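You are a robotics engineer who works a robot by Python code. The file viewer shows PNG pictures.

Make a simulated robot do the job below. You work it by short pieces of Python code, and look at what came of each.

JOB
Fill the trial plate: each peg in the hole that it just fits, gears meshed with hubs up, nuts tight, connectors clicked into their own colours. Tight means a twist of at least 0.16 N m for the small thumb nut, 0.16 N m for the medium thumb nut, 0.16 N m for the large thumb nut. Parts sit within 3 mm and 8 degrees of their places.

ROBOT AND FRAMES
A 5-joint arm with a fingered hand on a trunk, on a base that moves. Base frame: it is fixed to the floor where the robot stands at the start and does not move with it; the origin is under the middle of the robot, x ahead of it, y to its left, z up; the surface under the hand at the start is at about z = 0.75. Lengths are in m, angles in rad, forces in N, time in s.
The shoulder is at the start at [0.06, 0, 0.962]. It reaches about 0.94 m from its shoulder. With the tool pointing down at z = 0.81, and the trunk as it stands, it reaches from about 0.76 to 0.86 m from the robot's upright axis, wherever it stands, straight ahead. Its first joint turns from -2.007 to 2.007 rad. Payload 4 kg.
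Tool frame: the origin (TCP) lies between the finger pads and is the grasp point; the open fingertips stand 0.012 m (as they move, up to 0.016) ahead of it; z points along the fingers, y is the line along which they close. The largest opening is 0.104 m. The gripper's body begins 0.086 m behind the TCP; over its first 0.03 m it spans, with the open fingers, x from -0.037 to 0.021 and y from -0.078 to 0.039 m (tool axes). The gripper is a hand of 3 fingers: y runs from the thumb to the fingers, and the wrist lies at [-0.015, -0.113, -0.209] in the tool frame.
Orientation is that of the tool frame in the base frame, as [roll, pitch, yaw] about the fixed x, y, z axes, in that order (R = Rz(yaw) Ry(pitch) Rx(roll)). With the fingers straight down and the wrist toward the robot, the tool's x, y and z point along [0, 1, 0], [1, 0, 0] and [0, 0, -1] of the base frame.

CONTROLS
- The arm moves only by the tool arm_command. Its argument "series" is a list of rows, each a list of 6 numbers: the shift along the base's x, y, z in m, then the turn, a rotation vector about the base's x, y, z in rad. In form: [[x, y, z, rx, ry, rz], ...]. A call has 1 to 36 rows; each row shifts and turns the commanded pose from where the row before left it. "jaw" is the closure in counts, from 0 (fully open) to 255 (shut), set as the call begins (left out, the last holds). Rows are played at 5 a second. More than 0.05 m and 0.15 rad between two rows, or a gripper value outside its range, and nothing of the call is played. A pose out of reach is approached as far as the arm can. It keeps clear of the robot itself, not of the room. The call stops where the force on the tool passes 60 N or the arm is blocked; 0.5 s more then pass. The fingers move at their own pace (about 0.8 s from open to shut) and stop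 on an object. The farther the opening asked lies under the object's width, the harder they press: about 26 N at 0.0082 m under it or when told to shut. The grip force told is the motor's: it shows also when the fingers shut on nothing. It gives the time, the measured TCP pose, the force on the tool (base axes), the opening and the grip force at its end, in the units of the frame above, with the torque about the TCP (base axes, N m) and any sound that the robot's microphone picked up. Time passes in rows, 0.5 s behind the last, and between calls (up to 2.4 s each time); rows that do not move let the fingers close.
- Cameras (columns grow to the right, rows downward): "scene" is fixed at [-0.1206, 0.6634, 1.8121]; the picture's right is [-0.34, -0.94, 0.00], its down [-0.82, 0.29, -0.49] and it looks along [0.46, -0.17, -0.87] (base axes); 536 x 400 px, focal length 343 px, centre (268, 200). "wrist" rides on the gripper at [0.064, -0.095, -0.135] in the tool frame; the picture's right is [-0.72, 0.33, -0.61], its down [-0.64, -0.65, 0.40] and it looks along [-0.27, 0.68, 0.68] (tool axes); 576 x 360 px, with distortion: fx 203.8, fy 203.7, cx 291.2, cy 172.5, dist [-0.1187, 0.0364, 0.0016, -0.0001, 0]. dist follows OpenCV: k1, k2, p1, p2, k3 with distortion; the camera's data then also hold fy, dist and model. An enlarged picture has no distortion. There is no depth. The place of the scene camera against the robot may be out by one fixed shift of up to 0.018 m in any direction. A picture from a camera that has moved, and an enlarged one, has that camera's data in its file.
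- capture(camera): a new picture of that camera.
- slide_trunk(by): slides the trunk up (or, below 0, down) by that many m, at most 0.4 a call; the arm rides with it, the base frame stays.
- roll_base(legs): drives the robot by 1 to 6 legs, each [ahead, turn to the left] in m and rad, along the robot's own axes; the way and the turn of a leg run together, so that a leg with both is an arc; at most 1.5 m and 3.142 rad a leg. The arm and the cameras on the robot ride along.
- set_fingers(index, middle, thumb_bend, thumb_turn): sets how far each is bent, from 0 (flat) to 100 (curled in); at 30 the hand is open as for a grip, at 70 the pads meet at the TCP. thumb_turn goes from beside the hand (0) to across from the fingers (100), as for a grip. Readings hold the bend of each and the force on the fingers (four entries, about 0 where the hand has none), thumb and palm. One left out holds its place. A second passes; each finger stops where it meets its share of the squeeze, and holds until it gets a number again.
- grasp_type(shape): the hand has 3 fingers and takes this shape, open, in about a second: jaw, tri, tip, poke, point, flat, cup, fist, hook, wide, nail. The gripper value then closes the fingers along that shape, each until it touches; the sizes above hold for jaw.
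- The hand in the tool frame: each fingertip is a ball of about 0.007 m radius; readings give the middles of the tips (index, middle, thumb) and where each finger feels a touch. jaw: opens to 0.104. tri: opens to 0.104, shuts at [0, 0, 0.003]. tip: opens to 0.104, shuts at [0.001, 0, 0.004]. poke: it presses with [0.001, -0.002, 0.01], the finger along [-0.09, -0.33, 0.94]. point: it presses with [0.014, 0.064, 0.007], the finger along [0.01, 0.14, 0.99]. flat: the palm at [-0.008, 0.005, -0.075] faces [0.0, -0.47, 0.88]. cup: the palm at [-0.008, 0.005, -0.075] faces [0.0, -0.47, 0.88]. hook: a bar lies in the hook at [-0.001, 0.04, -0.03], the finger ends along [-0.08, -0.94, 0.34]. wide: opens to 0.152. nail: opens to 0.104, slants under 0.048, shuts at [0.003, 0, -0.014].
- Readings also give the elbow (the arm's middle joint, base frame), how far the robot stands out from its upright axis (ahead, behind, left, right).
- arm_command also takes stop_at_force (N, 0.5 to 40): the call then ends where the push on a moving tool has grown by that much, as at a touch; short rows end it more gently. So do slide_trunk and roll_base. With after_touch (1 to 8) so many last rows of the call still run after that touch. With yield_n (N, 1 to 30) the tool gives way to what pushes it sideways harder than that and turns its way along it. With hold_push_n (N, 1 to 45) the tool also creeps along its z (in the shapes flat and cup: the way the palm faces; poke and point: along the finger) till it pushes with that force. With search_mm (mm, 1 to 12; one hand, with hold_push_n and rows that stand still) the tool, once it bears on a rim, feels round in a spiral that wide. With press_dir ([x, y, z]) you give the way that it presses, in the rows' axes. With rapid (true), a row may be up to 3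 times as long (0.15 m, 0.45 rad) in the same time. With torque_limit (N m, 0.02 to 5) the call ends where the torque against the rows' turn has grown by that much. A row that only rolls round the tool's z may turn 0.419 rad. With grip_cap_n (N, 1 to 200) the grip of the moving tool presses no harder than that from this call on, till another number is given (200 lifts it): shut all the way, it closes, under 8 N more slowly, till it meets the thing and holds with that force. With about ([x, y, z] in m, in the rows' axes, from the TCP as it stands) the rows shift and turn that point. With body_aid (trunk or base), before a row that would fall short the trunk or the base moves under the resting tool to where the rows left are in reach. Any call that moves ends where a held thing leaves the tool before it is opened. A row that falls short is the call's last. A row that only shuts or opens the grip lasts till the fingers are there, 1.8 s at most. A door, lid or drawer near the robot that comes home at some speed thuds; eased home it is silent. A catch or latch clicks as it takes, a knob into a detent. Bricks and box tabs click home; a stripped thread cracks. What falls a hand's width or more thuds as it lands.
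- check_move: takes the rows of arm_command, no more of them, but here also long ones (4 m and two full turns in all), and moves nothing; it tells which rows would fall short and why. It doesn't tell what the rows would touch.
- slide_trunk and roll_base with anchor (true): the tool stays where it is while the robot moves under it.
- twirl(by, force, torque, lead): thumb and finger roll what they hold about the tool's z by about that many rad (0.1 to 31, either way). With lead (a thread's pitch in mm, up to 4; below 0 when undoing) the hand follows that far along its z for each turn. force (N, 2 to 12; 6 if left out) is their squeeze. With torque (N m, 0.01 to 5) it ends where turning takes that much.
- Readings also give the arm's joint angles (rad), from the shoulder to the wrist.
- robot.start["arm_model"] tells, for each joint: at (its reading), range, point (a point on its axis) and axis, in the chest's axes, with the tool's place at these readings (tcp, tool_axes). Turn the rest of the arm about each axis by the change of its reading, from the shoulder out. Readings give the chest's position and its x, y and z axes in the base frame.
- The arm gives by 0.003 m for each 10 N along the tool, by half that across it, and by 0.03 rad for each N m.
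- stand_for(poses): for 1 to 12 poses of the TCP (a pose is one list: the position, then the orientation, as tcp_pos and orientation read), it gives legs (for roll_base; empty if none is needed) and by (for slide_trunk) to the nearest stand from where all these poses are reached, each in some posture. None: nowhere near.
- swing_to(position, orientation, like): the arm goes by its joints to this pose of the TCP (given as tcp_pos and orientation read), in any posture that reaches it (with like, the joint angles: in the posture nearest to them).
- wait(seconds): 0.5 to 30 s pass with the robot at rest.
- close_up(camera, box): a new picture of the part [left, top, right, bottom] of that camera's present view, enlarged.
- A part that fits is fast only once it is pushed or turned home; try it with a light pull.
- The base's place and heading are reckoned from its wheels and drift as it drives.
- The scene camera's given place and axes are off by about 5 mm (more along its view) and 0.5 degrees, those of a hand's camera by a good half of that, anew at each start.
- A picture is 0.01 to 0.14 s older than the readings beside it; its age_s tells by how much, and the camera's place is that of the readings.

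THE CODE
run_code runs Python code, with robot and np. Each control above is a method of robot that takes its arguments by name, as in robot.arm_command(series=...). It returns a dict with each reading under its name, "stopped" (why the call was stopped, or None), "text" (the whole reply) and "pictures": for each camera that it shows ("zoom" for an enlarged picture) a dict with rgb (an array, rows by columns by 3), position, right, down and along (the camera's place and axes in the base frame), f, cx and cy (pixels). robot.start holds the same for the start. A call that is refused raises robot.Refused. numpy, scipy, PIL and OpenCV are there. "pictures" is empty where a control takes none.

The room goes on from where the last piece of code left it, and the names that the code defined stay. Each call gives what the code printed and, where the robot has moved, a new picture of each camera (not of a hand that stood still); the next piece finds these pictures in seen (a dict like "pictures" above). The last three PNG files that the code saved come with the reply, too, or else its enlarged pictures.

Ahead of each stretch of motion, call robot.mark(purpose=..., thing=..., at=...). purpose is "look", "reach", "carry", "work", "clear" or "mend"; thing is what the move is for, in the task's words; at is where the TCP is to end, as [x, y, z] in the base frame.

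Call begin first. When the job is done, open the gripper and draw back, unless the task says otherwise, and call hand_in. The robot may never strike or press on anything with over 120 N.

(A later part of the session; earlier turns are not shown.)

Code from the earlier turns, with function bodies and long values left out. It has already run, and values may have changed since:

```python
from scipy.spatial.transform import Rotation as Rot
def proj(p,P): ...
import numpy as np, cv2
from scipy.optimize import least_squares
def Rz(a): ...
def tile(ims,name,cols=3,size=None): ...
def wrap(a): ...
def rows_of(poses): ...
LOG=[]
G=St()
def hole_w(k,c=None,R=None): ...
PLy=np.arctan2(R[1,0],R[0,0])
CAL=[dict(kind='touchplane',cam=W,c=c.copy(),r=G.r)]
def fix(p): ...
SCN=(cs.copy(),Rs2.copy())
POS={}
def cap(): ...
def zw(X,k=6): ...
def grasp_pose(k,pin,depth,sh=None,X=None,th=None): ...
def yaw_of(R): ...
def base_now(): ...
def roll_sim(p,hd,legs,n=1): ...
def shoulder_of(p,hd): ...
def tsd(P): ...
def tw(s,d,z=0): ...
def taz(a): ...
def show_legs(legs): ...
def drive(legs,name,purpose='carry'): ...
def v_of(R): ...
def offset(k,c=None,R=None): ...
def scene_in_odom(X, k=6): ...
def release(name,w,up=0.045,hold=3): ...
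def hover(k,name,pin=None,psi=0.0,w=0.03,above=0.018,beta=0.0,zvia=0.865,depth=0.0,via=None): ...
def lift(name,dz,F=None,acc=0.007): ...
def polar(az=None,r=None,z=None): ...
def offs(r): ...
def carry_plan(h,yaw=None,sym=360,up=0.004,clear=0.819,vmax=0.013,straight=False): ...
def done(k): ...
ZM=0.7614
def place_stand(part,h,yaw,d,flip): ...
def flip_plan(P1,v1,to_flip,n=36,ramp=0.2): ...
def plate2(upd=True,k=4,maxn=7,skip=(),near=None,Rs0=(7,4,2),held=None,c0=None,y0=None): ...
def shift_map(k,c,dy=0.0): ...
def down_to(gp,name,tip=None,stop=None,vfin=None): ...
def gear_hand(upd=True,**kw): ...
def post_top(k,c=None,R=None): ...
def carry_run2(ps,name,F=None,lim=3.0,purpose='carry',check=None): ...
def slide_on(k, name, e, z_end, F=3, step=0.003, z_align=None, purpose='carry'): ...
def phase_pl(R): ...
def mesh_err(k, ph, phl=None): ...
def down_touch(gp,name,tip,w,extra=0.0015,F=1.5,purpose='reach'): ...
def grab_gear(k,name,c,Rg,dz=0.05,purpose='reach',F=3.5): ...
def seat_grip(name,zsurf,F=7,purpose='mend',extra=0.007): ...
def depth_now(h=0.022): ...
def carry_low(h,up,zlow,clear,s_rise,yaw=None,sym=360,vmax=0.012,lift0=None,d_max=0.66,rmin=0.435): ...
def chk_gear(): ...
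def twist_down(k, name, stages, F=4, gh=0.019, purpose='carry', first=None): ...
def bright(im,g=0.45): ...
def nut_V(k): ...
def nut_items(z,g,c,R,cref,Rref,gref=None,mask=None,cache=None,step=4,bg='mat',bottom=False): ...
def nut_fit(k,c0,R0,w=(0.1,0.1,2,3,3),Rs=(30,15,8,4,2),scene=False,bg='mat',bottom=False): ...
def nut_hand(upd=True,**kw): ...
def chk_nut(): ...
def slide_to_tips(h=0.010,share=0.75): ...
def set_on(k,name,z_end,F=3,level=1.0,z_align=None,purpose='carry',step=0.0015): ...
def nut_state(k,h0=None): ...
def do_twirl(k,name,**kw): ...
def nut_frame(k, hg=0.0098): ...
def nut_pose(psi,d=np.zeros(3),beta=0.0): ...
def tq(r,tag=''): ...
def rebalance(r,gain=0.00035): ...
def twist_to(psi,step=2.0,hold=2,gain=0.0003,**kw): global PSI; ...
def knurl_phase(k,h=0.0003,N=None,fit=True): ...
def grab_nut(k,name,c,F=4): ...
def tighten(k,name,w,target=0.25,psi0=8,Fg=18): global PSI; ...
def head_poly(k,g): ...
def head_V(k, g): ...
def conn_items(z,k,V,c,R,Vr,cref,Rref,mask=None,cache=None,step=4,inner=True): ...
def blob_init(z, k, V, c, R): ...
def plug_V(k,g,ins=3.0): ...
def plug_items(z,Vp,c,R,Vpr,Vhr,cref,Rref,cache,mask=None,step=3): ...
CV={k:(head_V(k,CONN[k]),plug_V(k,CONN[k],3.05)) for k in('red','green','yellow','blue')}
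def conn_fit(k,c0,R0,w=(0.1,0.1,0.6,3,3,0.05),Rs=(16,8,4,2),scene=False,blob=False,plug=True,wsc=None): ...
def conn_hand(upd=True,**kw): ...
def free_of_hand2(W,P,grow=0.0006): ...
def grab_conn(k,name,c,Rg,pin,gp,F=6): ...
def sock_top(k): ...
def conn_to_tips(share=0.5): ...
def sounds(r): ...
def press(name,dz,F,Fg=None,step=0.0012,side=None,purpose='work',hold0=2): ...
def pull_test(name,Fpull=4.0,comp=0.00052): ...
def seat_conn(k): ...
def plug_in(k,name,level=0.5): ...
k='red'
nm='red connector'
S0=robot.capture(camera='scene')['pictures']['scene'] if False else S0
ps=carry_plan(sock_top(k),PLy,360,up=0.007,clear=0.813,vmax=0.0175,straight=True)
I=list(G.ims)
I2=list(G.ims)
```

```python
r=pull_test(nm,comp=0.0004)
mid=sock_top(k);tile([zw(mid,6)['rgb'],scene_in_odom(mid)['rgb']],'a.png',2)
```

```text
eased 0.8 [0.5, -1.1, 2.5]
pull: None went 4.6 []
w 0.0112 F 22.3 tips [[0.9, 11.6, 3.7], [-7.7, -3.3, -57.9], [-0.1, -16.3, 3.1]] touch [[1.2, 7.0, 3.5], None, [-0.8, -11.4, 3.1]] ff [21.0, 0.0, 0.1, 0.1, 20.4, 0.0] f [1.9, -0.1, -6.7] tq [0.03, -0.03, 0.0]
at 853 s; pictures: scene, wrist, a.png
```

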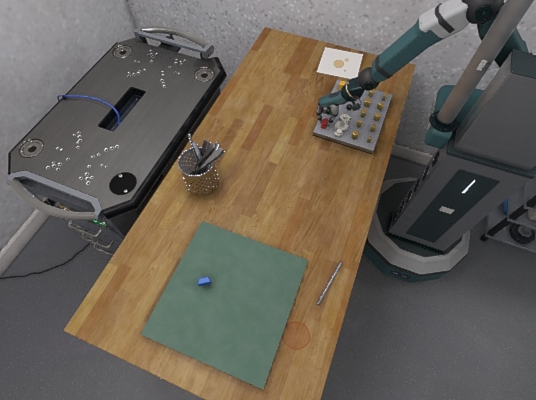

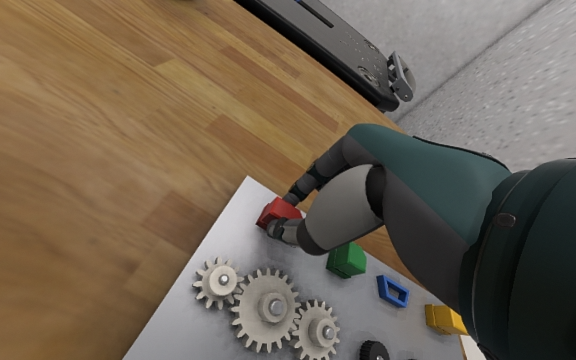

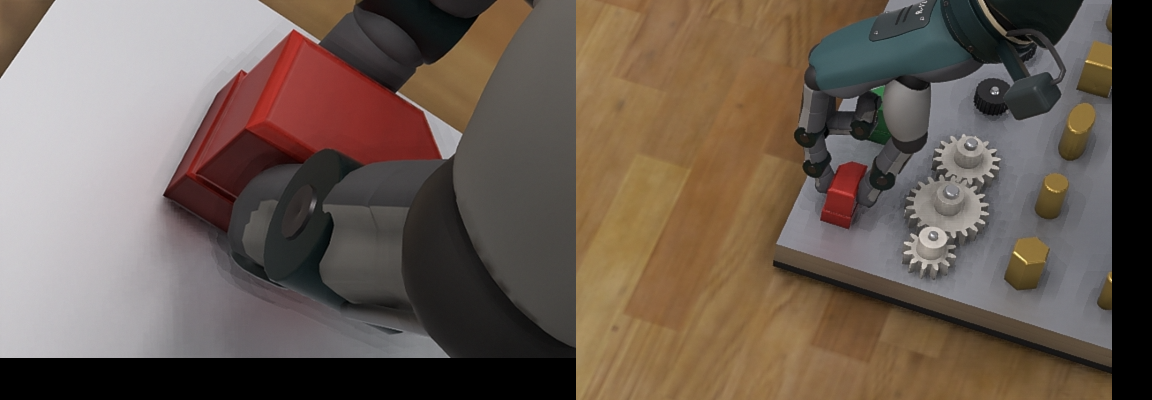

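```python
import os,glob
ps_=sorted(glob.glob('/workdir/runs/start0/pics/*'));print(len(ps_),ps_[:8],ps_[-8:])
print(len(LOG),type(LOG[0]),str(LOG[0])[:300])
print(len(CAL),type(CAL),str(CAL[0] if isinstance(CAL,list) else list(CAL)[:5])[:200])
```

```text
2954 ['/workdir/runs/start0/pics/000_scene.json', '/workdir/runs/start0/pics/000_scene.png', '/workdir/runs/start0/pics/000_wrist.json', '/workdir/runs/start0/pics/000_wrist.png', '/workdir/runs/start0/pics/001_scene.json', '/workdir/runs/start0/pics/001_scene.png', '/workdir/runs/start0/pics/001_wrist.json', '/workdir/runs/start0/pics/001_wrist.png'] ['/workdir/runs/start0/pics/996_zoom.json', '/workdir/runs/start0/pics/996_zoom.png', '/workdir/runs/start0/pics/997_zoom.json', '/workdir/runs/start0/pics/997_zoom.png', '/workdir/runs/start0/pics/998_zoom.json', '/workdir/runs/start0/pics/998_zoom.png', '/workdir/runs/start0/pics/999_zoom.json', '/workdir/runs/start0/pics/999_zoom.png']
244 <class 'tuple'> ('hover r16', {'stopped': None, 'text': "time: 5.7\ntcp_pos: [-0.0028, 0.6449, 0.8237]\norientation: [-3.141, 0.001, -3.069]\ncontact_force: [0.5, 0.8, -0.7]\nft_torque: [0.0, 0.0, -0.03]\ngripper_width: 0.039\ngrasp_force: 0.1\nshape: jaw\nbend: [56.0, 55.0, 55.0, 100.0]\nfinger forces: [0.1, 0.1, 
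32 <class 'list'> {'kind': 'touchplane', 'cam': {'position': array([0.5388, 0.0531, 0.932 ]), 'right': array([ 0.0425, -0.8893,  0.4553]), 'down': array([-0.7956, -0.3058, -0.5229]), 'along': array([ 0.6043, -0.3399, -
at 853 s; pictures: none, as the robot has not moved
```

```python
import json
from PIL import Image
Wj=sorted(glob.glob('/workdir/runs/start0/pics/*_wrist.json'),key=lambda f:int(os.path.basename(f).split('_')[0]));print(len(Wj))
j=json.load(open(Wj[5]));print(j)
ss,dd=np.meshgrid(np.arange(-1.25,-0.6,0.05),np.arange(-0.35,0.5,0.05));P=np.array([tw(a,b,0.0) for a,b in zip(ss.ravel(),dd.ravel())])
res=[]
for f in Wj:
    j=json.load(open(f))
    try: pos,rt,dn,al=[np.array(j[n]) for n in('position','right','down','along')]
    except Exception: continue
    Q=P-pos;z=Q@al;x=Q@rt/z;y=Q@dn/z;ok=(z>0.1)&(abs(x)<1.6)&(abs(y)<0.92)&(x<0.1)
    # table top in the way?
    t=(0.75-pos[2])/(Q[:,2]);H=tsd(pos+Q*t[:,None]);hid=(H[:,0]>-0.62)&(H[:,0]<0.93)&(H[:,1]>0.27)&(H[:,1]<1.05)
    res.append(((ok&~hid).mean(),ok.mean(),f))
res.sort(reverse=True);print([(round(a,2),round(b,2),os.path.basename(f)) for a,b,f in res[:12]])
res2=sorted(res,key=lambda x:-x[1]);print([(round(a,2),round(b,2),os.path.basename(f)) for a,b,f in res2[:12]])
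```

```text
357
{'position': [-0.0652, 0.5409, 0.9353], 'right': [0.6897, 0.3839, 0.614], 'down': [0.6926, -0.5971, -0.4047], 'along': [0.2113, 0.7043, -0.6777], 'f': 203.8, 'cx': 291.2, 'cy': 172.5, 'fy': 203.7, 'dist': [-0.1187, 0.0364, 0.0016, -0.0001, 0], 'model': 'radial', 'age_s': 0.117}
[(np.float64(0.74), np.float64(0.74), '776_wrist.json'), (np.float64(0.27), np.float64(0.27), '808_wrist.json'), (np.float64(0.27), np.float64(0.27), '807_wrist.json'), (np.float64(0.08), np.float64(0.66), '672_wrist.json'), (np.float64(0.08), np.float64(0.66), '670_wrist.json'), (np.float64(0.07), np.float64(0.65), '658_wrist.json'), (np.float64(0.07), np.float64(0.65), '654_wrist.json'), (np.float64(0.05), np.float64(0.13), '1399_wrist.json'), (np.float64(0.05), np.float64(0.13), '1397_wrist.json'), (np.float64(0.04), np.float64(0.14), '1388_wrist.json'), (np.float64(0.04), np.float64(0.14), '1386_wrist.json'), (np.float64(0.0), np.float64(0.63), '668_wrist.json')]
[(np.float64(0.74), np.float64(0.74), '776_wrist.json'), (np.float64(0.08), np.float64(0.66), '672_wrist.json'), (np.float64(0.08), np.float64(0.66), '670_wrist.json'), (np.float64(0.07), np.float64(0.65), '658_wrist.json'), (np.float64(0.07), np.float64(0.65), '654_wrist.json'), (np.float64(0.0), np.float64(0.63), '668_wrist.json'), (np.float64(0.0), np.float64(0.63), '666_wrist.json'), (np.float64(0.0), np.float64(0.62), '837_wrist.json'), (np.float64(0.0), np.float64(0.62), '835_wrist.json'), (np.float64(0.0), np.float64(0.57), '774_wrist.json'), (np.float64(0.0), np.float64(0.57), '768_wrist.json'), (np.float64(0.0), np.float64(0.57), '766_wrist.json')]
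at 853 s; pictures: none, as the robot has not moved
```

```python
ims=[]
path=[(-0.2,-0.06),(-0.45,-0.06),(-0.65,-0.06),(-0.78,0.04),(-0.92,0.15)]
for n in('776','808','672','837'):
    j=json.load(open(f'pics/{n}_wrist.json'));im=np.array(Image.open(f'pics/{n}_wrist.png').convert('RGB')).copy();j={a:(np.array(b) if isinstance(b,list) else b) for a,b in j.items()};j['rgb']=im
    im=cv2.resize(im,None,fx=1.5,fy=1.5)
    for (a,b) in path[2:]:
        C=np.array([tw(a+0.36*np.cos(t),b+0.36*np.sin(t),0.0) for t in np.linspace(0,6.28,60)]);Q=C-j['position'];z=Q@j['along'];ok=(z>0.1)&(np.hypot(Q@j['right'],Q@j['down'])/z<1.9)
        if ok.any():
            for u in proj(j,C[ok]): cv2.circle(im,(int(u[0]*1.5),int(u[1]*1.5)),2,(255,0,255),-1)
    ims.append(im)
tile(ims,'a.png',2)
```

```text
at 853 s; pictures: a.png
```

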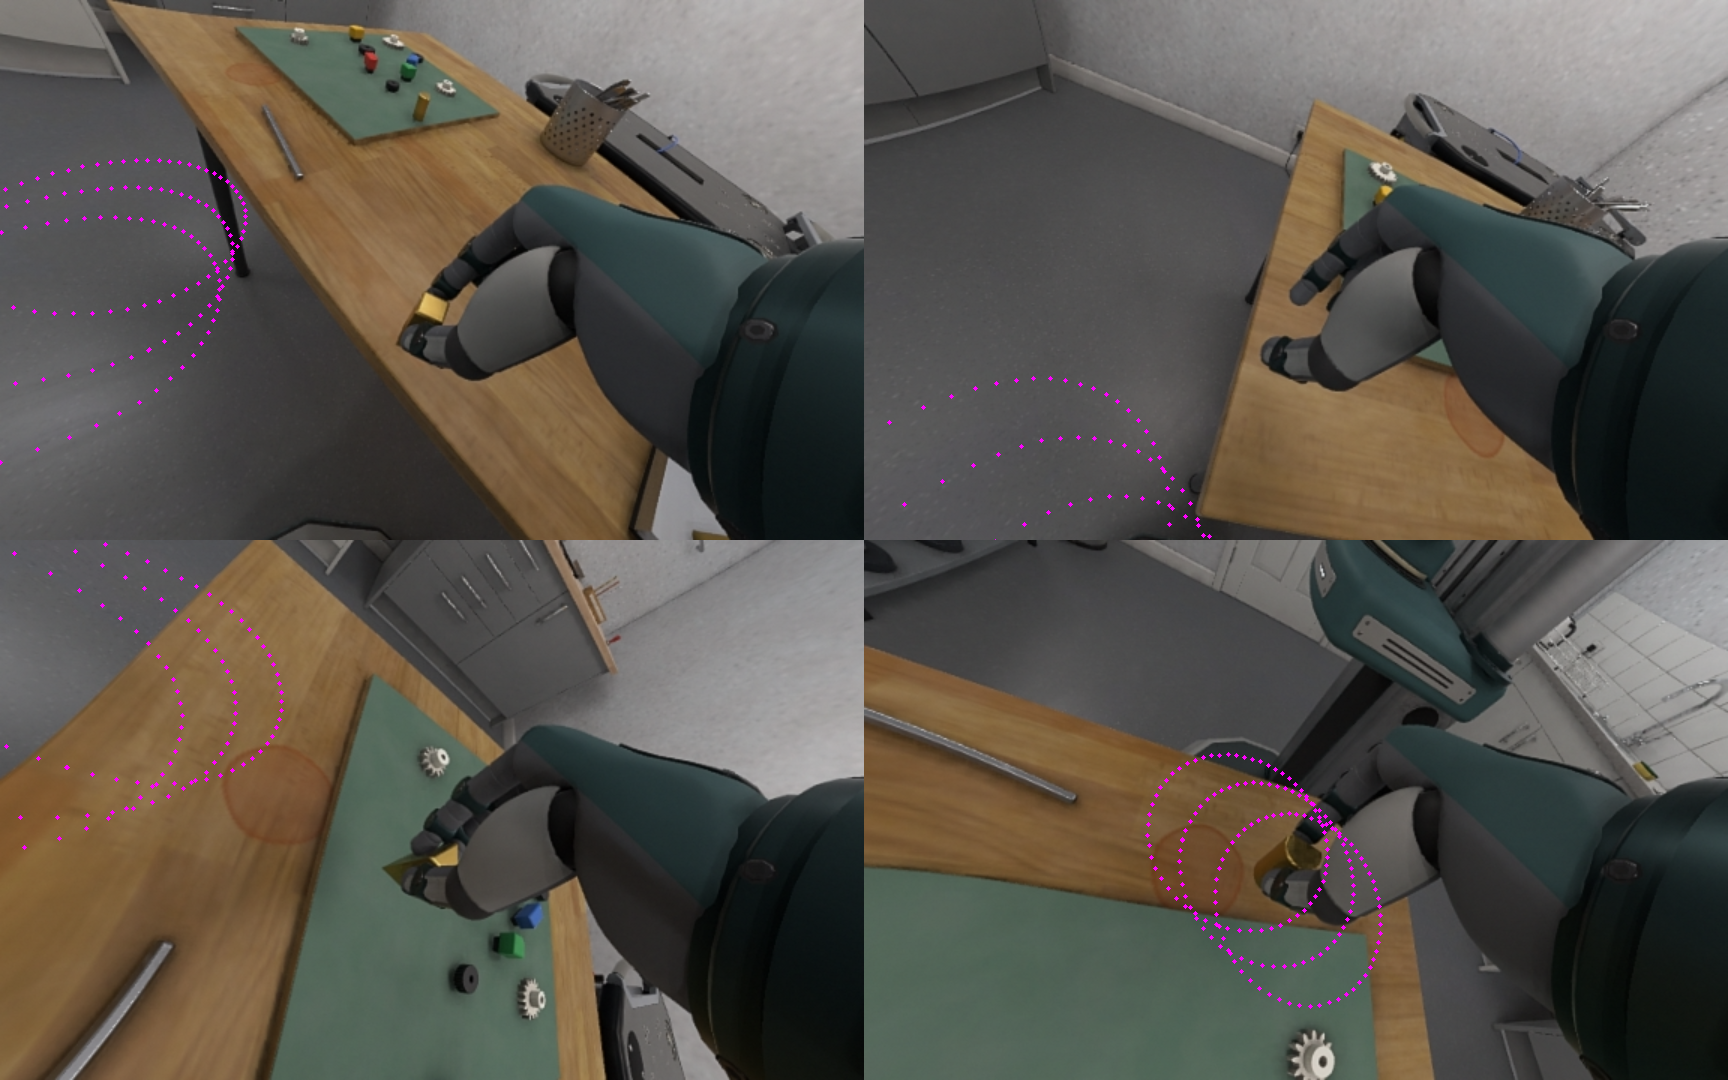

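```python
am=robot.start['arm_model']
AT=np.array(am['at']);PT=np.array(am['point']);AXS=np.array(am['axis']);RNG=np.array(am['range']);JJ=[0,1,3,5,6]
def fk(q):
    T=np.array(am['tcp']);R=np.array(am['tool_axes']).T;pts=[PT[3].copy(),PT[5].copy()]
    for i,j in reversed(list(enumerate(JJ))):
        Q=Rot.from_rotvec(AXS[j]/np.linalg.norm(AXS[j])*(q[i]-AT[j])).as_matrix();T=PT[j]+Q@(T-PT[j]);R=Q@R
        for n,jj in enumerate((3,5)):
            if j<jj: pts[n]=PT[j]+Q@(pts[n]-PT[j])
    return T,R,pts
def ik(T,R,sh,hd,q0=None):
    Q=Rz(-hd);Tc=Q@(T-sh)+[0.06,0,0];Rc=Q@R;best=None
    for f0 in(0,2.5,-2.5):
        s=least_squares(lambda q:np.r_[(fk(q)[0]-Tc)*10,Rot.from_matrix(fk(q)[1]@Rc.T).as_rotvec()],[-np.arctan2(Tc[1],Tc[0]-0.06),0.5,2.0,0.0,f0])
        if best is None or s.cost<best.cost-1e-9: best=s
    q=best.x;q[4]=wrap(q[4]);return q,np.sqrt(2*best.cost)
q,e=ik(G.T,G.R,G.sh,base_now()[1]);print(q.round(3),e,G.r['joint angles'])
def thd(a): return base_now()[1]+np.radians(a-taz(base_now()[1]))
def blue_try(s,d,h1,dpl,h2,pin=180,depth=0.0085):
    sh=tw(s,d,G.sh[2]);T,R,psi,a=grasp_pose('blue',pin,depth,sh)
    part=(R.T@(np.r_[POS['blue'][0],ZM]-T),R.T@Rz(POS['blue'][1]))
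    a2,S,T2,R2=place_stand(part,hole_w('blue'),PLy,dpl,True)
    q1,_=ik(T,R,sh,thd(h1));q2,_=ik(T2,R2,S,thd(h2));q3,_=ik(T2+[0,0,0.04],R2,S,thd(h2))
    print((s,d),'a1 %.1f psi %.1f'%(taz(a),np.degrees(psi)),np.degrees(q1).round(0),'| a2 %.1f'%taz(a2),tsd(S)[0].round(3),np.degrees(q2).round(0),np.degrees(q3).round(0))
    return part
print(np.degrees(RNG[JJ]).round(0).tolist())
for s,d,h1,dpl,h2 in[(-0.871,0.131,-125,0.02,-88),(-0.871,0.131,-125,0.05,-88),(-0.85,0.11,-125,0.04,-88),(-0.83,0.11,-125,0.04,-88),(-0.90,0.45,-160,0.08,-88),(-0.90,0.50,-160,0.08,-88)]:
    blue_try(s,d,h1,dpl,h2)
```

```text
[-1.77   0.669  1.912 -0.092  0.278] 0.001692061180370561 [-1.77, 0.665, 0.0, 1.918, 0.0, -0.096, 0.279]
[[-112.0, 112.0], [-18.0, 155.0], [2.0, 147.0], [-115.0, 115.0], [-172.0, 172.0]]
(-0.871, 0.131) a1 -45.1 psi -10.0 [-80.  70.  48.  25.  13.] | a2 10.0 [0.624 0.02 ] [ -98.   68.   48.  101. -167.] [ -98.   65.   49.  104. -167.]
(-0.871, 0.131) a1 -45.1 psi -10.0 [-80.  70.  48.  25.  13.] | a2 10.0 [0.619 0.05 ] [ -98.   62.   62.   94. -167.] [ -98.   58.   62.   98. -167.]
(-0.85, 0.11) a1 -43.0 psi -12.1 [-82.  70.  48.  24.  15.] | a2 12.1 [0.638 0.04 ] [-100.   65.   56.   97. -165.] [-100.   61.   56.  101. -165.]
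(-0.83, 0.11) a1 -42.0 psi -13.1 [-83.  67.  55.  21.  17.] | a2 13.1 [0.647 0.04 ] [-101.   65.   55.   98. -163.] [-101.   62.   55.  101. -163.]
(-0.9, 0.45) a1 -66.7 psi 11.6 [-93.  44.  99.  -1. -15.] | a2 -11.6 [0.449 0.08 ] [-76.  56.  72.  90. 165.] [-76.  52.  72.  93. 165.]
(-0.9, 0.5) a1 -70.7 psi 15.6 [-89.  42. 104.  -5. -20.] | a2 -15.6 [0.417 0.08 ] [-72.  58.  68.  92. 160.] [-72.  54.  69.  96. 160.]
at 853 s; pictures: none, as the robot has not moved
```

```python
r=release(nm,0.03,up=0.055,hold=3);done('red');cap()
plate2()
k='blue';nm='blue connector'
def leg_clear(legs):
    p,hd=base_now();fine=[]
    for a,b in legs: fine+=[[a/20,b/20]]*20
    Q=np.array([tsd(np.r_[q[0],0])[0] for q in roll_sim(p,hd,fine)])
    return np.linalg.norm(Q-[-0.545,0.335],axis=1).min(),np.linalg.norm(Q-[0.86,0.335],axis=1).min(),Q[:,1].min()
def blue_legs(Sd,hend,La,l0=0.2,l3=0.0):
    p,hd=base_now();S=tw(*Sd);dh=np.radians(hend-taz(hd))
    L=lambda x:[[-l0,float(x[0])],[float(x[1]),0.0],[-La,float(dh-x[0])]]+([[-l3,0.0]] if l3 else [])
    s=least_squares(lambda x:shoulder_of(*roll_sim(p,hd,L(x))[-1])[:2]-S[:2],[0.1,-0.7]);return L(s.x)
for Sd,he,La,l3 in[((-0.85,0.11),-138,0.55,0),((-0.85,0.11),-140,0.6,0),((-0.85,0.11),-140,0.5,0.06),((-0.855,0.105),-141,0.55,0.05)]:
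    legs=blue_legs(Sd,he,La,l3=l3);show_legs(legs);print(np.round(leg_clear(legs),3))
```

```text
plate2 shift [ 1.9  -0.07  1.45] tilt [-0.08  0.17] yaw 0.02 499 507 0.15 sd [0.05 0.06 0.21]
legs [[-0.2, 0.042], [-0.686, 0.0], [-0.55, -0.897]] axis s -0.89 0.47 d -0.05 0.15 end [-0.89   0.155] heading -138.0
 hand [[0.29, 0.56], [0.18, 0.55], [-0.17, 0.53], [-0.51, 0.51], [-0.53, 0.55], [-0.53, 0.59]]
[ 0.358  0.509 -0.048]
legs [[-0.2, 0.069], [-0.645, 0.0], [-0.6, -0.959]] axis s -0.89 0.47 d -0.07 0.16 end [-0.889  0.156] heading -140.0
 hand [[0.28, 0.55], [0.16, 0.54], [-0.16, 0.52], [-0.48, 0.49], [-0.51, 0.53], [-0.51, 0.58]]
[ 0.365  0.509 -0.068]
legs [[-0.2, 0.074], [-0.695, 0.0], [-0.5, -0.964], [-0.06, 0.0]] axis s -0.89 0.47 d -0.08 0.16 end [-0.889  0.156] heading -140.0
 hand [[0.28, 0.55], [0.16, 0.54], [-0.19, 0.51], [-0.53, 0.48], [-0.51, 0.51], [-0.47, 0.53], [-0.49, 0.55], [-0.51, 0.58]]
[ 0.376  0.509 -0.075]
legs [[-0.2, 0.096], [-0.665, 0.0], [-0.55, -1.003], [-0.05, 0.0]] axis s -0.89 0.47 d -0.09 0.15 end [-0.893  0.152] heading -141.0
 hand [[0.27, 0.55], [0.15, 0.54], [-0.18, 0.5], [-0.51, 0.46], [-0.5, 0.5], [-0.47, 0.53], [-0.49, 0.55], [-0.51, 0.57]]
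[ 0.384  0.509 -0.09 ]
at 856 s; pictures: scene, wrist, 1606_zoom.png, 1607_zoom.png, 1608_zoom.png
```

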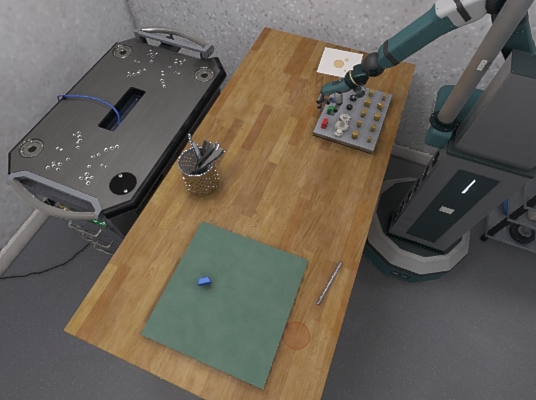

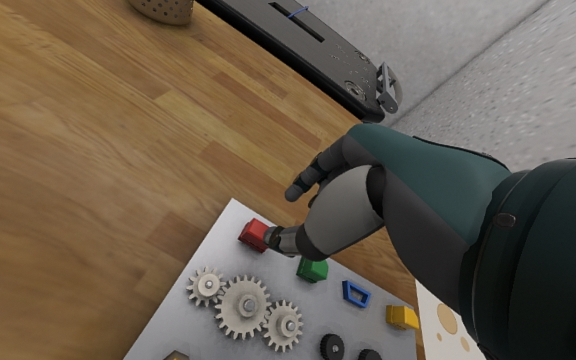

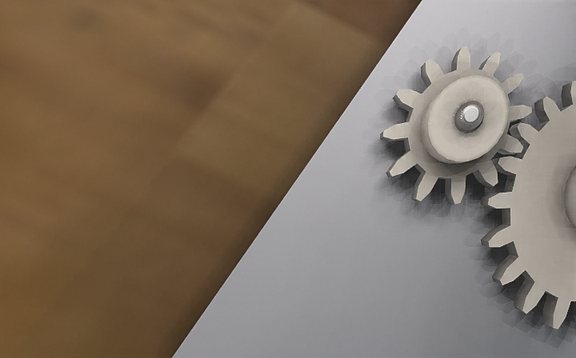

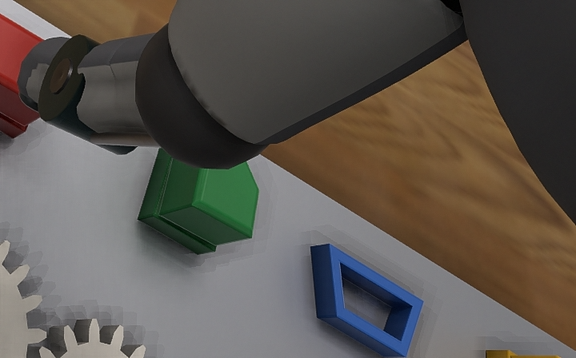

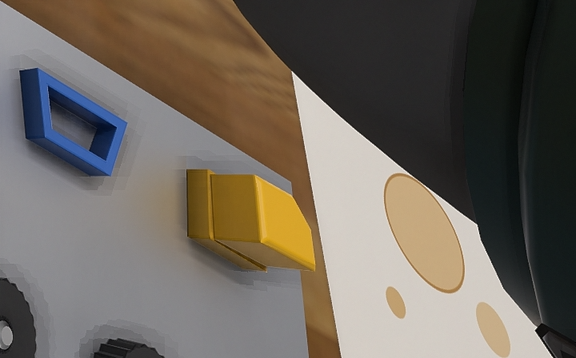

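```python
legs=blue_legs((-0.855,0.105),-141,0.55,l3=0.05)
drive(legs[:2],nm,'reach');cap()
print(tsd(G.T),tsd(G.sh),taz(base_now()[1]))
I=[seat_conn('red')]
print(proj(fix(G.W),np.r_[POS[k][0],ZM+0.02]))
try:
    c,Rg=conn_fit(k,np.r_[POS[k][0],ZM],Rz(POS[k][1]),Rs=(30,16,8,4,2),w=(0.1,0.1,3,3,3,0.05),blob=True)
    print(c,POS[k],np.degrees(yaw_of(Rg)-POS[k][1]));I+=G.ims
except Exception as e: print('no fit',e)
tile(I,'a.png',2)
```

```text
legs [[-0.2, 0.096], [-0.665, 0.0]] axis s -0.37 0.47 d -0.09 0.0 end [-0.373 -0.087] heading -83.5
 hand [[0.27, 0.55], [0.15, 0.54], [-0.18, 0.5], [-0.51, 0.46]]
drove None t 4.9 landed off [ 9.5 -3.9] -0.11 [-0.3259, 0.1546, -0.587] [-0.327, 0.1526, 1.0425]
[[-0.5039  0.4668]] [[-0.304  -0.0773]] -83.65586785940454
red seat x,y,foot,heading [-0.04  0.3   0.33  0.65] 86 95
[[383.158 189.556]]
no fit need at least one array to concatenate
at 861 s; pictures: scene, wrist, a.png
```

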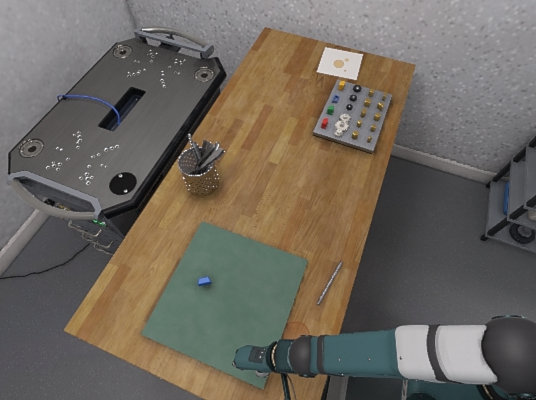

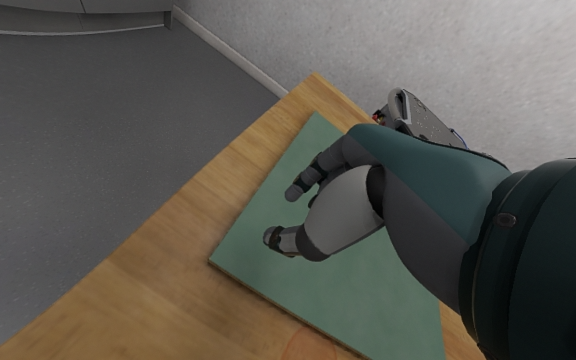

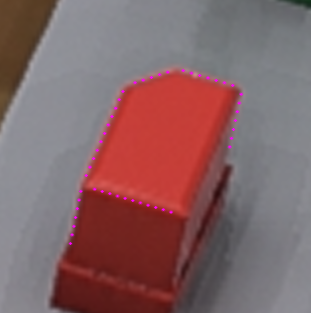

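```python
Wf=fix(G.W)
def hit(z,u,zz):
    if 'dist' in z and z['dist'] is not None and np.any(z['dist']):
        K=np.array([[z['f'],0,z['cx']],[0,z['fy'],z['cy']],[0,0,1.]]);n=cv2.undistortPoints(np.array([[u]],float),K,np.array(z['dist']))[0,0]
    else: n=(np.array(u)-[z['cx'],z['cy']])/z['f']
    d=np.asarray(z['along'])+n[0]*np.asarray(z['right'])+n[1]*np.asarray(z['down']);p=np.asarray(z['position']);return p+d*(zz-p[2])/d[2]
for u in[(209,260),(314.5,111)]: print('wrist',tsd(hit(Wf,u,ZM)))
c_,R_=G.pl;cs,Rs=SCN;M=R_@Rs.T;Sc=dict(S0);Sc['position']=c_+M@(np.asarray(S0['position'])-cs)
for n in('right','down','along'): Sc[n]=M@np.asarray(S0[n])
for u in[(265,388),(143,335),(204,281)]: print('scene',tsd(hit(Sc,u,ZM if u[0]!=204 else ZM+0.025)))
print(tsd(np.r_[POS[k][0],0]))
```

```text
wrist [[-0.5291  0.4225]]
wrist [[-0.5407  0.7971]]
scene [[-0.5286  0.4192]]
scene [[-0.542   0.7961]]
scene [[-0.3386  0.7017]]
[[-0.3347  0.6994]]
at 861 s; pictures: none, as the robot has not moved
```

```python
p,hd=base_now();S=tw(-0.853,0.108)
def Lf(x,l0): return [[-l0,0.0],[float(x[0]),float(x[1])]]
for l0 in(0.0,0.04,0.08,0.12):
    s=least_squares(lambda x:shoulder_of(*roll_sim(p,hd,Lf(x,l0))[-1])[:2]-S[:2],[-0.6,-1.0]);show_legs(Lf(s.x,l0));print(np.round(leg_clear(Lf(s.x,l0)),3))
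def Lg(x,he): return [[float(x[0]),float(np.radians(he-taz(hd)))],[float(x[1]),0.0]]
for he in(-138,-141):
    s=least_squares(lambda x:shoulder_of(*roll_sim(p,hd,Lg(x,he))[-1])[:2]-S[:2],[-0.6,-0.05]);show_legs(Lg(s.x,he));print(np.round(leg_clear(Lg(s.x,he)),3))
```

```text
legs [[-0.0, 0.0], [-0.605, -1.087]] axis s -0.89 -0.36 d -0.09 0.16 end [-0.887  0.158] heading -145.9
 hand [[-0.5, 0.47], [-0.5, 0.47], [-0.49, 0.51], [-0.46, 0.54]]
[ 0.377  1.293 -0.087]
legs [[-0.04, 0.0], [-0.572, -1.181]] axis s -0.88 -0.37 d -0.09 0.16 end [-0.882  0.161] heading -151.3
 hand [[-0.52, 0.46], [-0.54, 0.46], [-0.49, 0.5], [-0.43, 0.5]]
[ 0.379  1.295 -0.091]
legs [[-0.08, 0.0], [-0.54, -1.291]] axis s -0.88 -0.37 d -0.1 0.16 end [-0.876  0.163] heading -157.6
 hand [[-0.54, 0.46], [-0.58, 0.46], [-0.48, 0.49], [-0.39, 0.45]]
[ 0.373  1.297 -0.095]
legs [[-0.12, 0.0], [-0.508, -1.419]] axis s -0.87 -0.38 d -0.1 0.17 end [-0.869  0.166] heading -165.0
 hand [[-0.56, 0.46], [-0.62, 0.45], [-0.47, 0.47], [-0.35, 0.39]]
[ 0.365  1.299 -0.099]
legs [[-0.535, -0.948], [-0.072, 0.0]] axis s -0.89 -0.42 d -0.09 0.15 end [-0.893  0.153] heading -138.0
 hand [[-0.5, 0.5], [-0.48, 0.53], [-0.5, 0.56], [-0.53, 0.59]]
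[ 0.379  1.319 -0.087]
legs [[-0.564, -1.001], [-0.043, 0.0]] axis s -0.89 -0.42 d -0.09 0.15 end [-0.891  0.155] heading -141.0
 hand [[-0.5, 0.51], [-0.48, 0.54], [-0.49, 0.55], [-0.5, 0.57]]
[ 0.379  1.321 -0.087]
at 861 s; pictures: none, as the robot has not moved
```

```python
legs=[[-0.602,-1.07]];print(np.round(leg_clear(legs),3))
drive(legs,nm,'reach');cap()
print(tsd(G.T),tsd(G.sh),taz(base_now()[1]))
I=[]
try:
    c,Rg=conn_fit(k,np.r_[POS[k][0],ZM],Rz(POS[k][1]),Rs=(30,16,8,4,2),w=(0.1,0.1,3,3,3,0.05),blob=True)
    print(c,POS[k],np.degrees(yaw_of(Rg)-POS[k][1]));I+=G.ims;tile(I,'a.png',2)
except Exception as e: print('no fit',e)
s_,d_=tsd(G.sh)[0];blue_try(s_,d_,taz(base_now()[1]),0.04,-88);
```

```text
[ 0.379  1.323 -0.087]
legs [[-0.602, -1.07]] axis s -0.89 -0.42 d -0.09 0.15 end [-0.886  0.152] heading -145.0
 hand [[-0.5, 0.51], [-0.47, 0.54]]
drove None t 3.8 landed off [11.7 -5.7] -1.67 [-0.5643, 0.6643, -1.691] [-0.5633, 0.6642, 1.0418]
[[-0.4493  0.529 ]] [[-0.8409  0.1053]] -146.63164696667798
blue fit [-0.17 -0.3  -0.29 -0.05  0.06 -0.29] 143 143 0.2 sd [0.37 0.08 0.29 0.26 0.22 0.44] lean [0.1 0.1] z 0.7611
[0.1984 0.734  0.7611] [array([0.1995, 0.7333]), np.float64(1.4807584574150114)] -0.2883147325222454
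(np.float64(-0.8408739210532568), np.float64(0.10528095830661799)) a1 -42.3 psi -12.8 [-104.   69.   49.   23.   16.] | a2 12.8 [0.644 0.04 ] [-101.   65.   55.   98. -164.] [-101.   61.   56.  101. -164.]
at 865 s; pictures: scene, wrist, a.png
```

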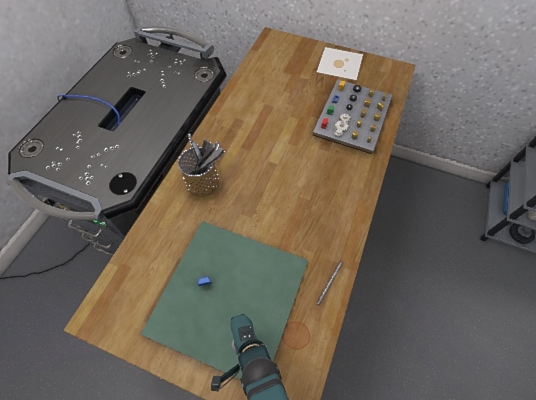

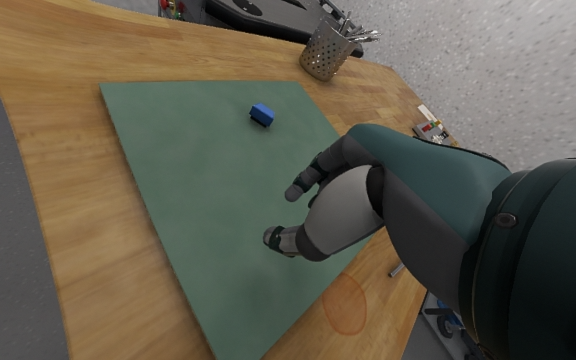

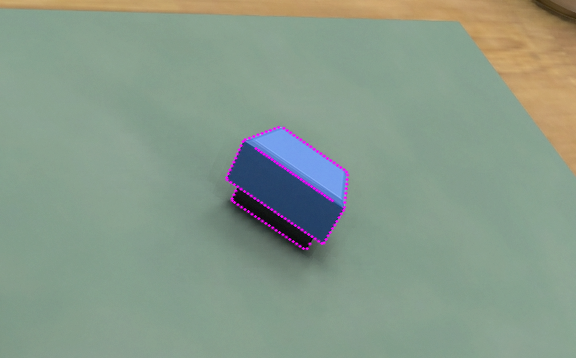

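```python
shift_map(k,c,yaw_of(Rg)-POS[k][1])
r=hover(k,nm,pin=180,w=0.03,above=0.02,zvia=0.835)
c,Rg=conn_fit(k,np.r_[POS[k][0],ZM+(G.T-G.cmd[0])[2]*0.4],Rz(POS[k][1]),Rs=(30,16,8,4,2),w=(0.1,0.1,1.5,3,3,0.05))
print(c,POS[k],np.degrees(yaw_of(Rg)-POS[k][1]),G.T-G.cmd[0]);tile(G.ims,'a.png',1)
print(CV['blue'][0].mean(0),CV['blue'][0].min(0),CV['blue'][0].max(0))
```

```text
psi -13.1 a -42.0 J1 104.4 wrist 0.659 9
blue fit [ 1.89 -0.31 -0.61 -0.03 -0.09  0.07] 116 128 0.15 sd [0.18 0.09 0.34 0.26 0.18 0.22] lean [-0.1  0. ] z 0.7607
[0.2003 0.7336 0.7607] [array([0.1984, 0.734 ]), np.float64(1.4757264160504915)] 0.06557093445282826 [-0.0009  0.0019 -0.0003]
[0.     0.     0.0227] [-0.0201 -0.009   0.0099] [0.0201 0.009  0.0299]
at 867 s; pictures: scene, wrist, a.png
```

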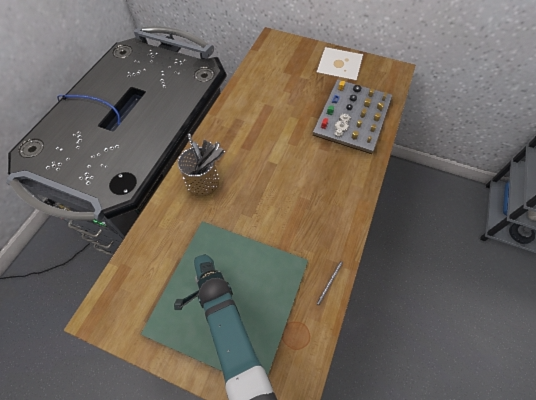

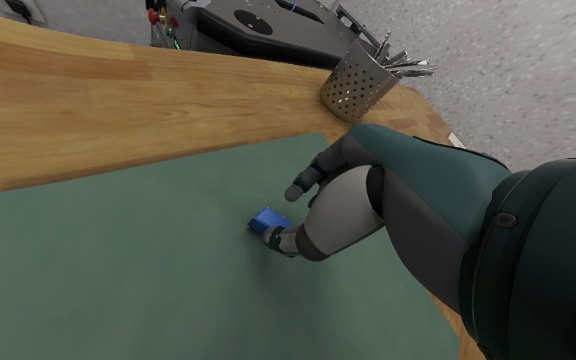

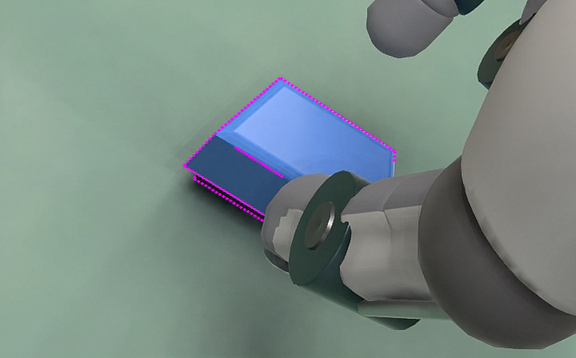

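```python
grab_conn(k,nm,c,Rg,180,(0.0,0,0.0212));I=list(G.ims)
print(offs(G.r),G.r['gripper_width'])
tile(I,'a.png',2)
```

```text
move [  2.8  -2.3 -29.2] psi -13.0
w 0.0128 F 6.0 tips [[-0.5, 13.2, 4.2], [-7.6, -4.2, -54.4], [-1.2, -15.1, 2.6]] touch [[-0.2, 8.8, 4.1], None, [-0.6, -8.9, 3.3]] ff [5.7, 0.0, 0.0, 0.0, 5.7, 0.0] f [-0.17, -0.15, 0.15] tq [0.0, 0.0, -0.03]
blue fit [ 1.51 -0.04  1.13 -0.07  2.11  0.79] 126 150 0.23 sd [0.18 0.09 0.27 0.24 0.23 0.21] lean [2.1 0.1] z 0.7613
  o [-3.1  -0.69 23.46] grip point [0.6 0.1 2.6]
[[0.3, -4.4, -0.1], [0.6, 6.2, 0.7]] 0.0128
at 871 s; pictures: scene, wrist, a.png
```

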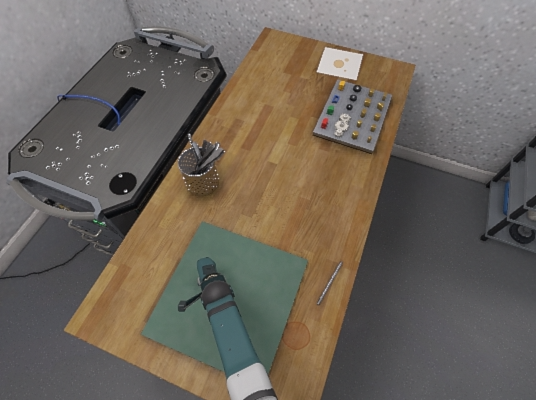

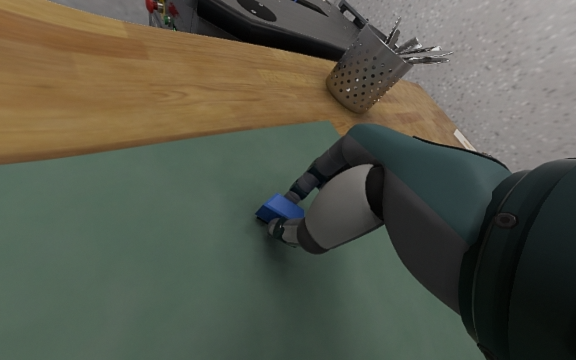

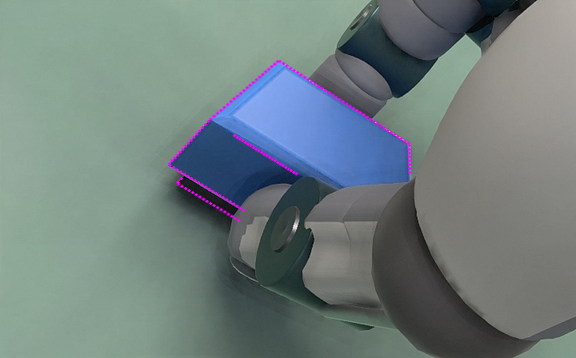

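```python
lift(nm,0.068,F=10);conn_hand();I=list(G.ims)
for d in(0.02,0.04,0.06):
    a2,S,T2,R2=place_stand(G.part,hole_w(k),PLy,d,True);q2,_=ik(T2,R2,S,thd(-88));print(d,taz(a2).round(1),tsd(S).round(3),np.degrees(q2).round(0))
v1=-G.part[1][:,2];print(v1,v_of(G.R))
for r_ in(0.47,0.50,0.53):
    P1=polar(None,r_);ps=flip_plan(P1,v1,True)
    print(robot.check_move(series=rows_of([G.cmd]+ps))['text'][:200]);print(np.degrees(ik(*ps[-1],G.sh,base_now()[1])[0]).round(0),tsd(P1))
tile(I,'a.png',2)
```

```text
w 0.0119 F 10.3 tips [[-0.5, 13.2, 4.2], [-7.6, -3.4, -57.4], [-0.3, -14.0, 2.7]] touch [[0.1, 9.6, 4.5], None, [-0.7, -9.0, 2.7]] ff [9.5, 0.1, 0.0, 0.0, 9.5, 0.0] f [0.4, -0.2, -0.5] tq [-0.01, -0.06, 0.01]
blue fit [ 3.98 -1.42 -9.85  2.3   6.69  0.11] 79 123 0.4 sd [0.6  0.21 1.   0.5  0.29 0.45] lean [ 8.8 -2.2] z 0.8211
  o [-5.18  1.04 32.86] grip point [-2.1  4.3 12.1]
0.02 8.3 [[0.611 0.02 ]] [ -96.   88.   12.  126. -169.]
0.04 8.3 [[0.608 0.04 ]] [ -96.   75.   38.  114. -169.]
0.06 8.3 [[0.605 0.06 ]] [ -96.   69.   50.  108. -169.]
[-0.1442 -0.1543  0.9775] [-0.1687  0.0016  0.9857]
J7 16 -> -169, lean 38 -> -47 end check 0.01
max row 0.0106 0.15 wrist [np.float64(0.66), np.float64(0.638), np.float64(0.617), np.float64(0.634), np.float64(0.672), np.float64(0.673), np.float64(0.639), np.float64(0.619)] tilt [9, 12, 31, 45, 44, 29, 9, 0]
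every row is in reach
fingertips at the last pose, as now bent (base frame): [[-0.121, 0.679, 0.852], [-0.097, 0.698, 0.909], [-0.094, 0.681, 0.849]]
[-109.   56.   67.  103. -169.] [[-0.5322  0.4611]]
J7 16 -> -169, lean 38 -> -47 end check 0.01
max row 0.0096 0.15 wrist [np.float64(0.66), np.float64(0.641), np.float64(0.625), np.float64(0.647), np.float64(0.69), np.float64(0.697), np.float64(0.667), np.float64(0.649)] tilt [9, 12, 31, 45, 44, 29, 9, 0]
every row is in reach
fingertips at the last pose, as now bent (base frame): [[-0.091, 0.685, 0.852], [-0.067, 0.703, 0.909], [-0.064, 0.686, 0.849]]
[-108.   62.   56.  109. -169.] [[-0.5127  0.4839]]
J7 16 -> -169, lean 38 -> -47 end check 0.01
max row 0.0086 0.15 wrist [np.float64(0.66), np.float64(0.644), np.float64(0.633), np.float64(0.66), np.float64(0.708), np.float64(0.72), np.float64(0.695), np.float64(0.679)] tilt [9, 12, 31, 45, 44, 29, 9, 0]
would fall short: row 21, 22, 23, 24, 26, 28, 29, 30, 31, 33 (row 21: the arm is stretched; short by 0.008 m and 0.14 rad; the last pose is in reach with the trunk moved by 0.05 m; with body_aid the r
[-108.   70.   39.  117. -169.] [[-0.4933  0.5068]]
at 872 s; pictures: scene, wrist, a.png
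```

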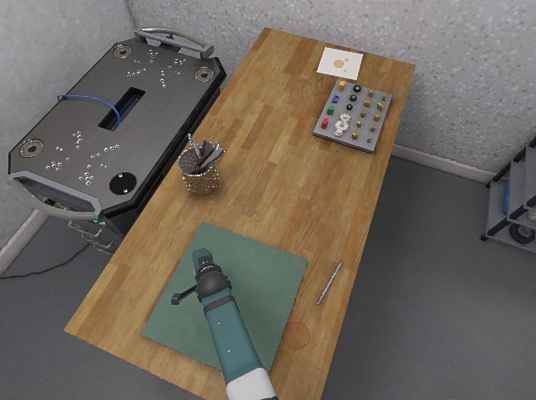

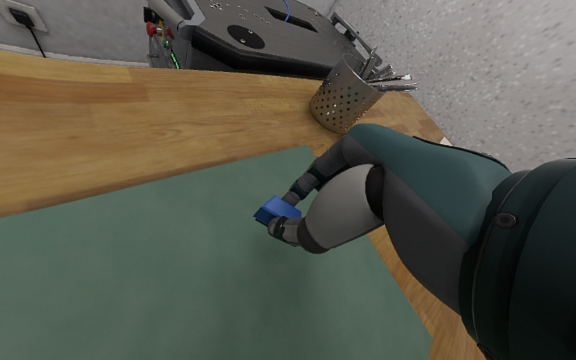

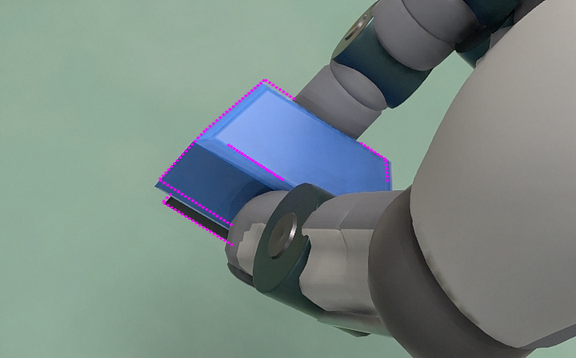

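```python
Rp0=G.R.T@Rz(yaw_of(G.R@G.part[1]));out=[];I=[]
for tx in(-6,0,6):
    Rp=Rp0@Rot.from_rotvec([0,np.radians(tx),0]).as_matrix()
    G.part=(np.array([0.0,0.0002,0.003])-Rp@G.gp,Rp)
    pp=conn_hand(upd=False,w=(0.5,0.5,0.5,0.15,0.05,0.05),Rs=(24,12,6,3,2));out.append(pp);I+=G.ims
tile(I+[scene_in_odom(G.T)['rgb']],'a.png',2)
```

```text
blue fit [ 0.94  0.51 -4.48  0.47  7.65  1.79] 57 130 0.37 sd [0.65 0.25 1.07 0.54 0.28 0.73] lean [ 7.4 -6.4] z 0.826
  o [-1.64 -1.62 28.48] grip point [-0.2  1.3  7.5]
blue fit [ 0.01  0.44 -4.42 -0.95  2.67  0.13] 136 141 0.14 sd [0.17 0.08 0.26 0.25 0.15 0.21] lean [2.7 1. ] z 0.8258
  o [-4.29 -0.69 28.23] grip point [-0.3  0.2  7.4]
blue fit [ 0.03  0.56 -4.45  5.02  2.21 -0.01] 137 141 0.13 sd [0.17 0.08 0.26 0.25 0.15 0.21] lean [2.7 1. ] z 0.8258
  o [-4.31 -0.67 28.26] grip point [-0.3  0.2  7.5]
at 872 s; pictures: a.png
```

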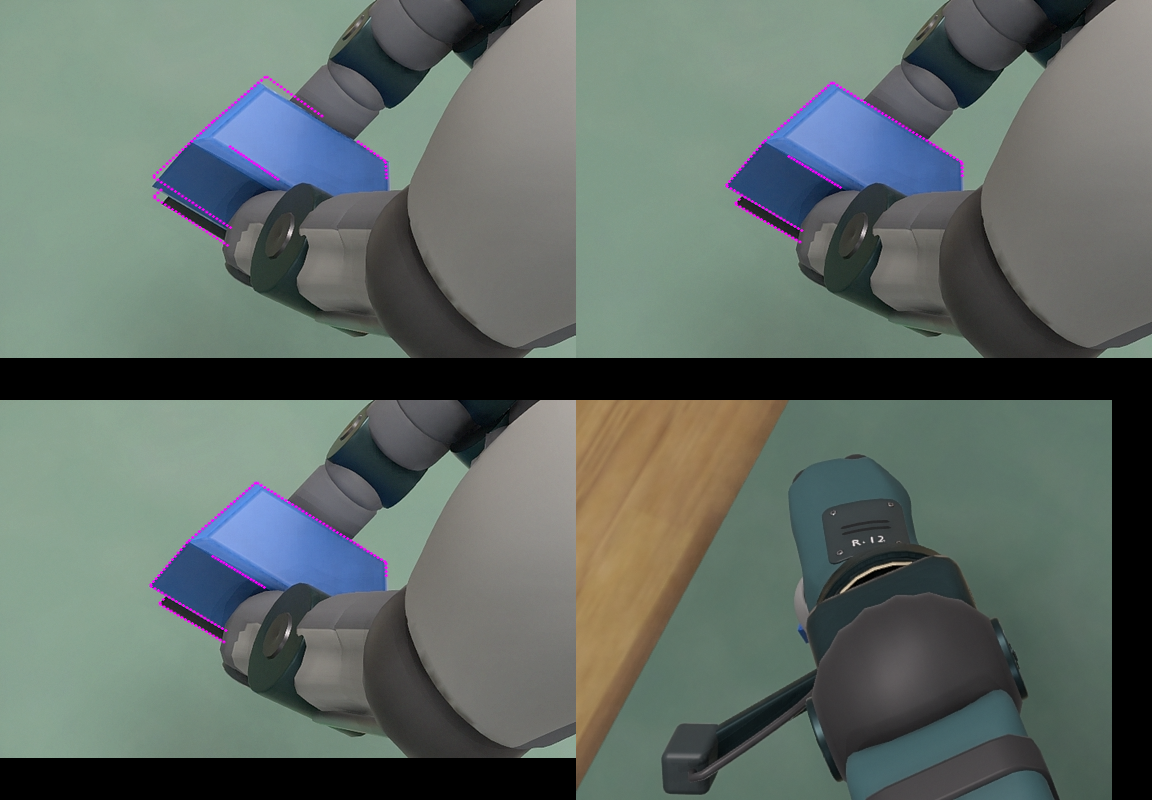

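```python
G.part=out[1]
import subprocess
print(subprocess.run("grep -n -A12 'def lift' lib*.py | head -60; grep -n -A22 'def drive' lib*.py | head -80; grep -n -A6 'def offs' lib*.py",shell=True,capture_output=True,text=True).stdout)
for t,r_ in LOG[-3:]: print(t,r_['time'],r_['tcp_pos'],r_['touch'],r_['finger forces'],r_['contact_force'])
cap();conn_hand(upd=False,w=(0.5,0.5,0.5,0.15,0.05,0.05),Rs=(6,3,2));
print([ (t,r_['time']) for t,r_ in LOG[-40:] if 'lift' in t])
```

```text
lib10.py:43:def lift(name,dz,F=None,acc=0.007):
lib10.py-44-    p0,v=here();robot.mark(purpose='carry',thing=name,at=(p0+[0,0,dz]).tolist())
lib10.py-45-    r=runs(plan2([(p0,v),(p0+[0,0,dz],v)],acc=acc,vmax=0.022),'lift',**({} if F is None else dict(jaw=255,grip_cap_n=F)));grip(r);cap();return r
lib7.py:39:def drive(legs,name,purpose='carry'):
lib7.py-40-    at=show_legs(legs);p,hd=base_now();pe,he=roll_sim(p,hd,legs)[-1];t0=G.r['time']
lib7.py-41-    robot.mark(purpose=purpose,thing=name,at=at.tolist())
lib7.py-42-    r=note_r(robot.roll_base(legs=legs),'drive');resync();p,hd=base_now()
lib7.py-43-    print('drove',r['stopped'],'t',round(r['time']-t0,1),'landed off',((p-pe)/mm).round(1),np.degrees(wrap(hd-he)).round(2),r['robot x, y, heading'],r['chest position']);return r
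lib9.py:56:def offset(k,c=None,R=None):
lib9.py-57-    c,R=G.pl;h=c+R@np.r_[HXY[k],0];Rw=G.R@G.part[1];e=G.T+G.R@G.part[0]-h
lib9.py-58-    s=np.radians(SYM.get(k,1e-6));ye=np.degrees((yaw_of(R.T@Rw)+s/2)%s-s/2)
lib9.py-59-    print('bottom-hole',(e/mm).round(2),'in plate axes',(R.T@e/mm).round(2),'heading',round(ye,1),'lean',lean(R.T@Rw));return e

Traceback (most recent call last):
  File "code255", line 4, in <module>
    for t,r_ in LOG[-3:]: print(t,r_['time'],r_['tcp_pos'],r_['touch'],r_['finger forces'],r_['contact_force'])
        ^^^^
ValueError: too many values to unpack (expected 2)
at 872 s; pictures: none, as the robot has not moved
```

```python
for L_ in LOG[-3:]: r_=L_[1];print(L_[0],r_['time'],r_['tcp_pos'],r_['touch'],r_['finger forces'],r_['contact_force'],r_['fingertips'])
cap();conn_hand(upd=False,w=(0.5,0.5,0.5,0.15,0.05,0.05),Rs=(6,3,2));
print(G.W['age_s'] if 'age_s' in G.W else '', G.T-G.cmd[0])
```

```text
Traceback (most recent call last):
  File "code256", line 1, in <module>
    for L_ in LOG[-3:]: r_=L_[1];print(L_[0],r_['time'],r_['tcp_pos'],r_['touch'],r_['finger forces'],r_['contact_force'],r_['fingertips'])
                                                                      ~~^^^^^^^^^
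KeyError: 'touch'
at 872 s; pictures: none, as the robot has not moved
```

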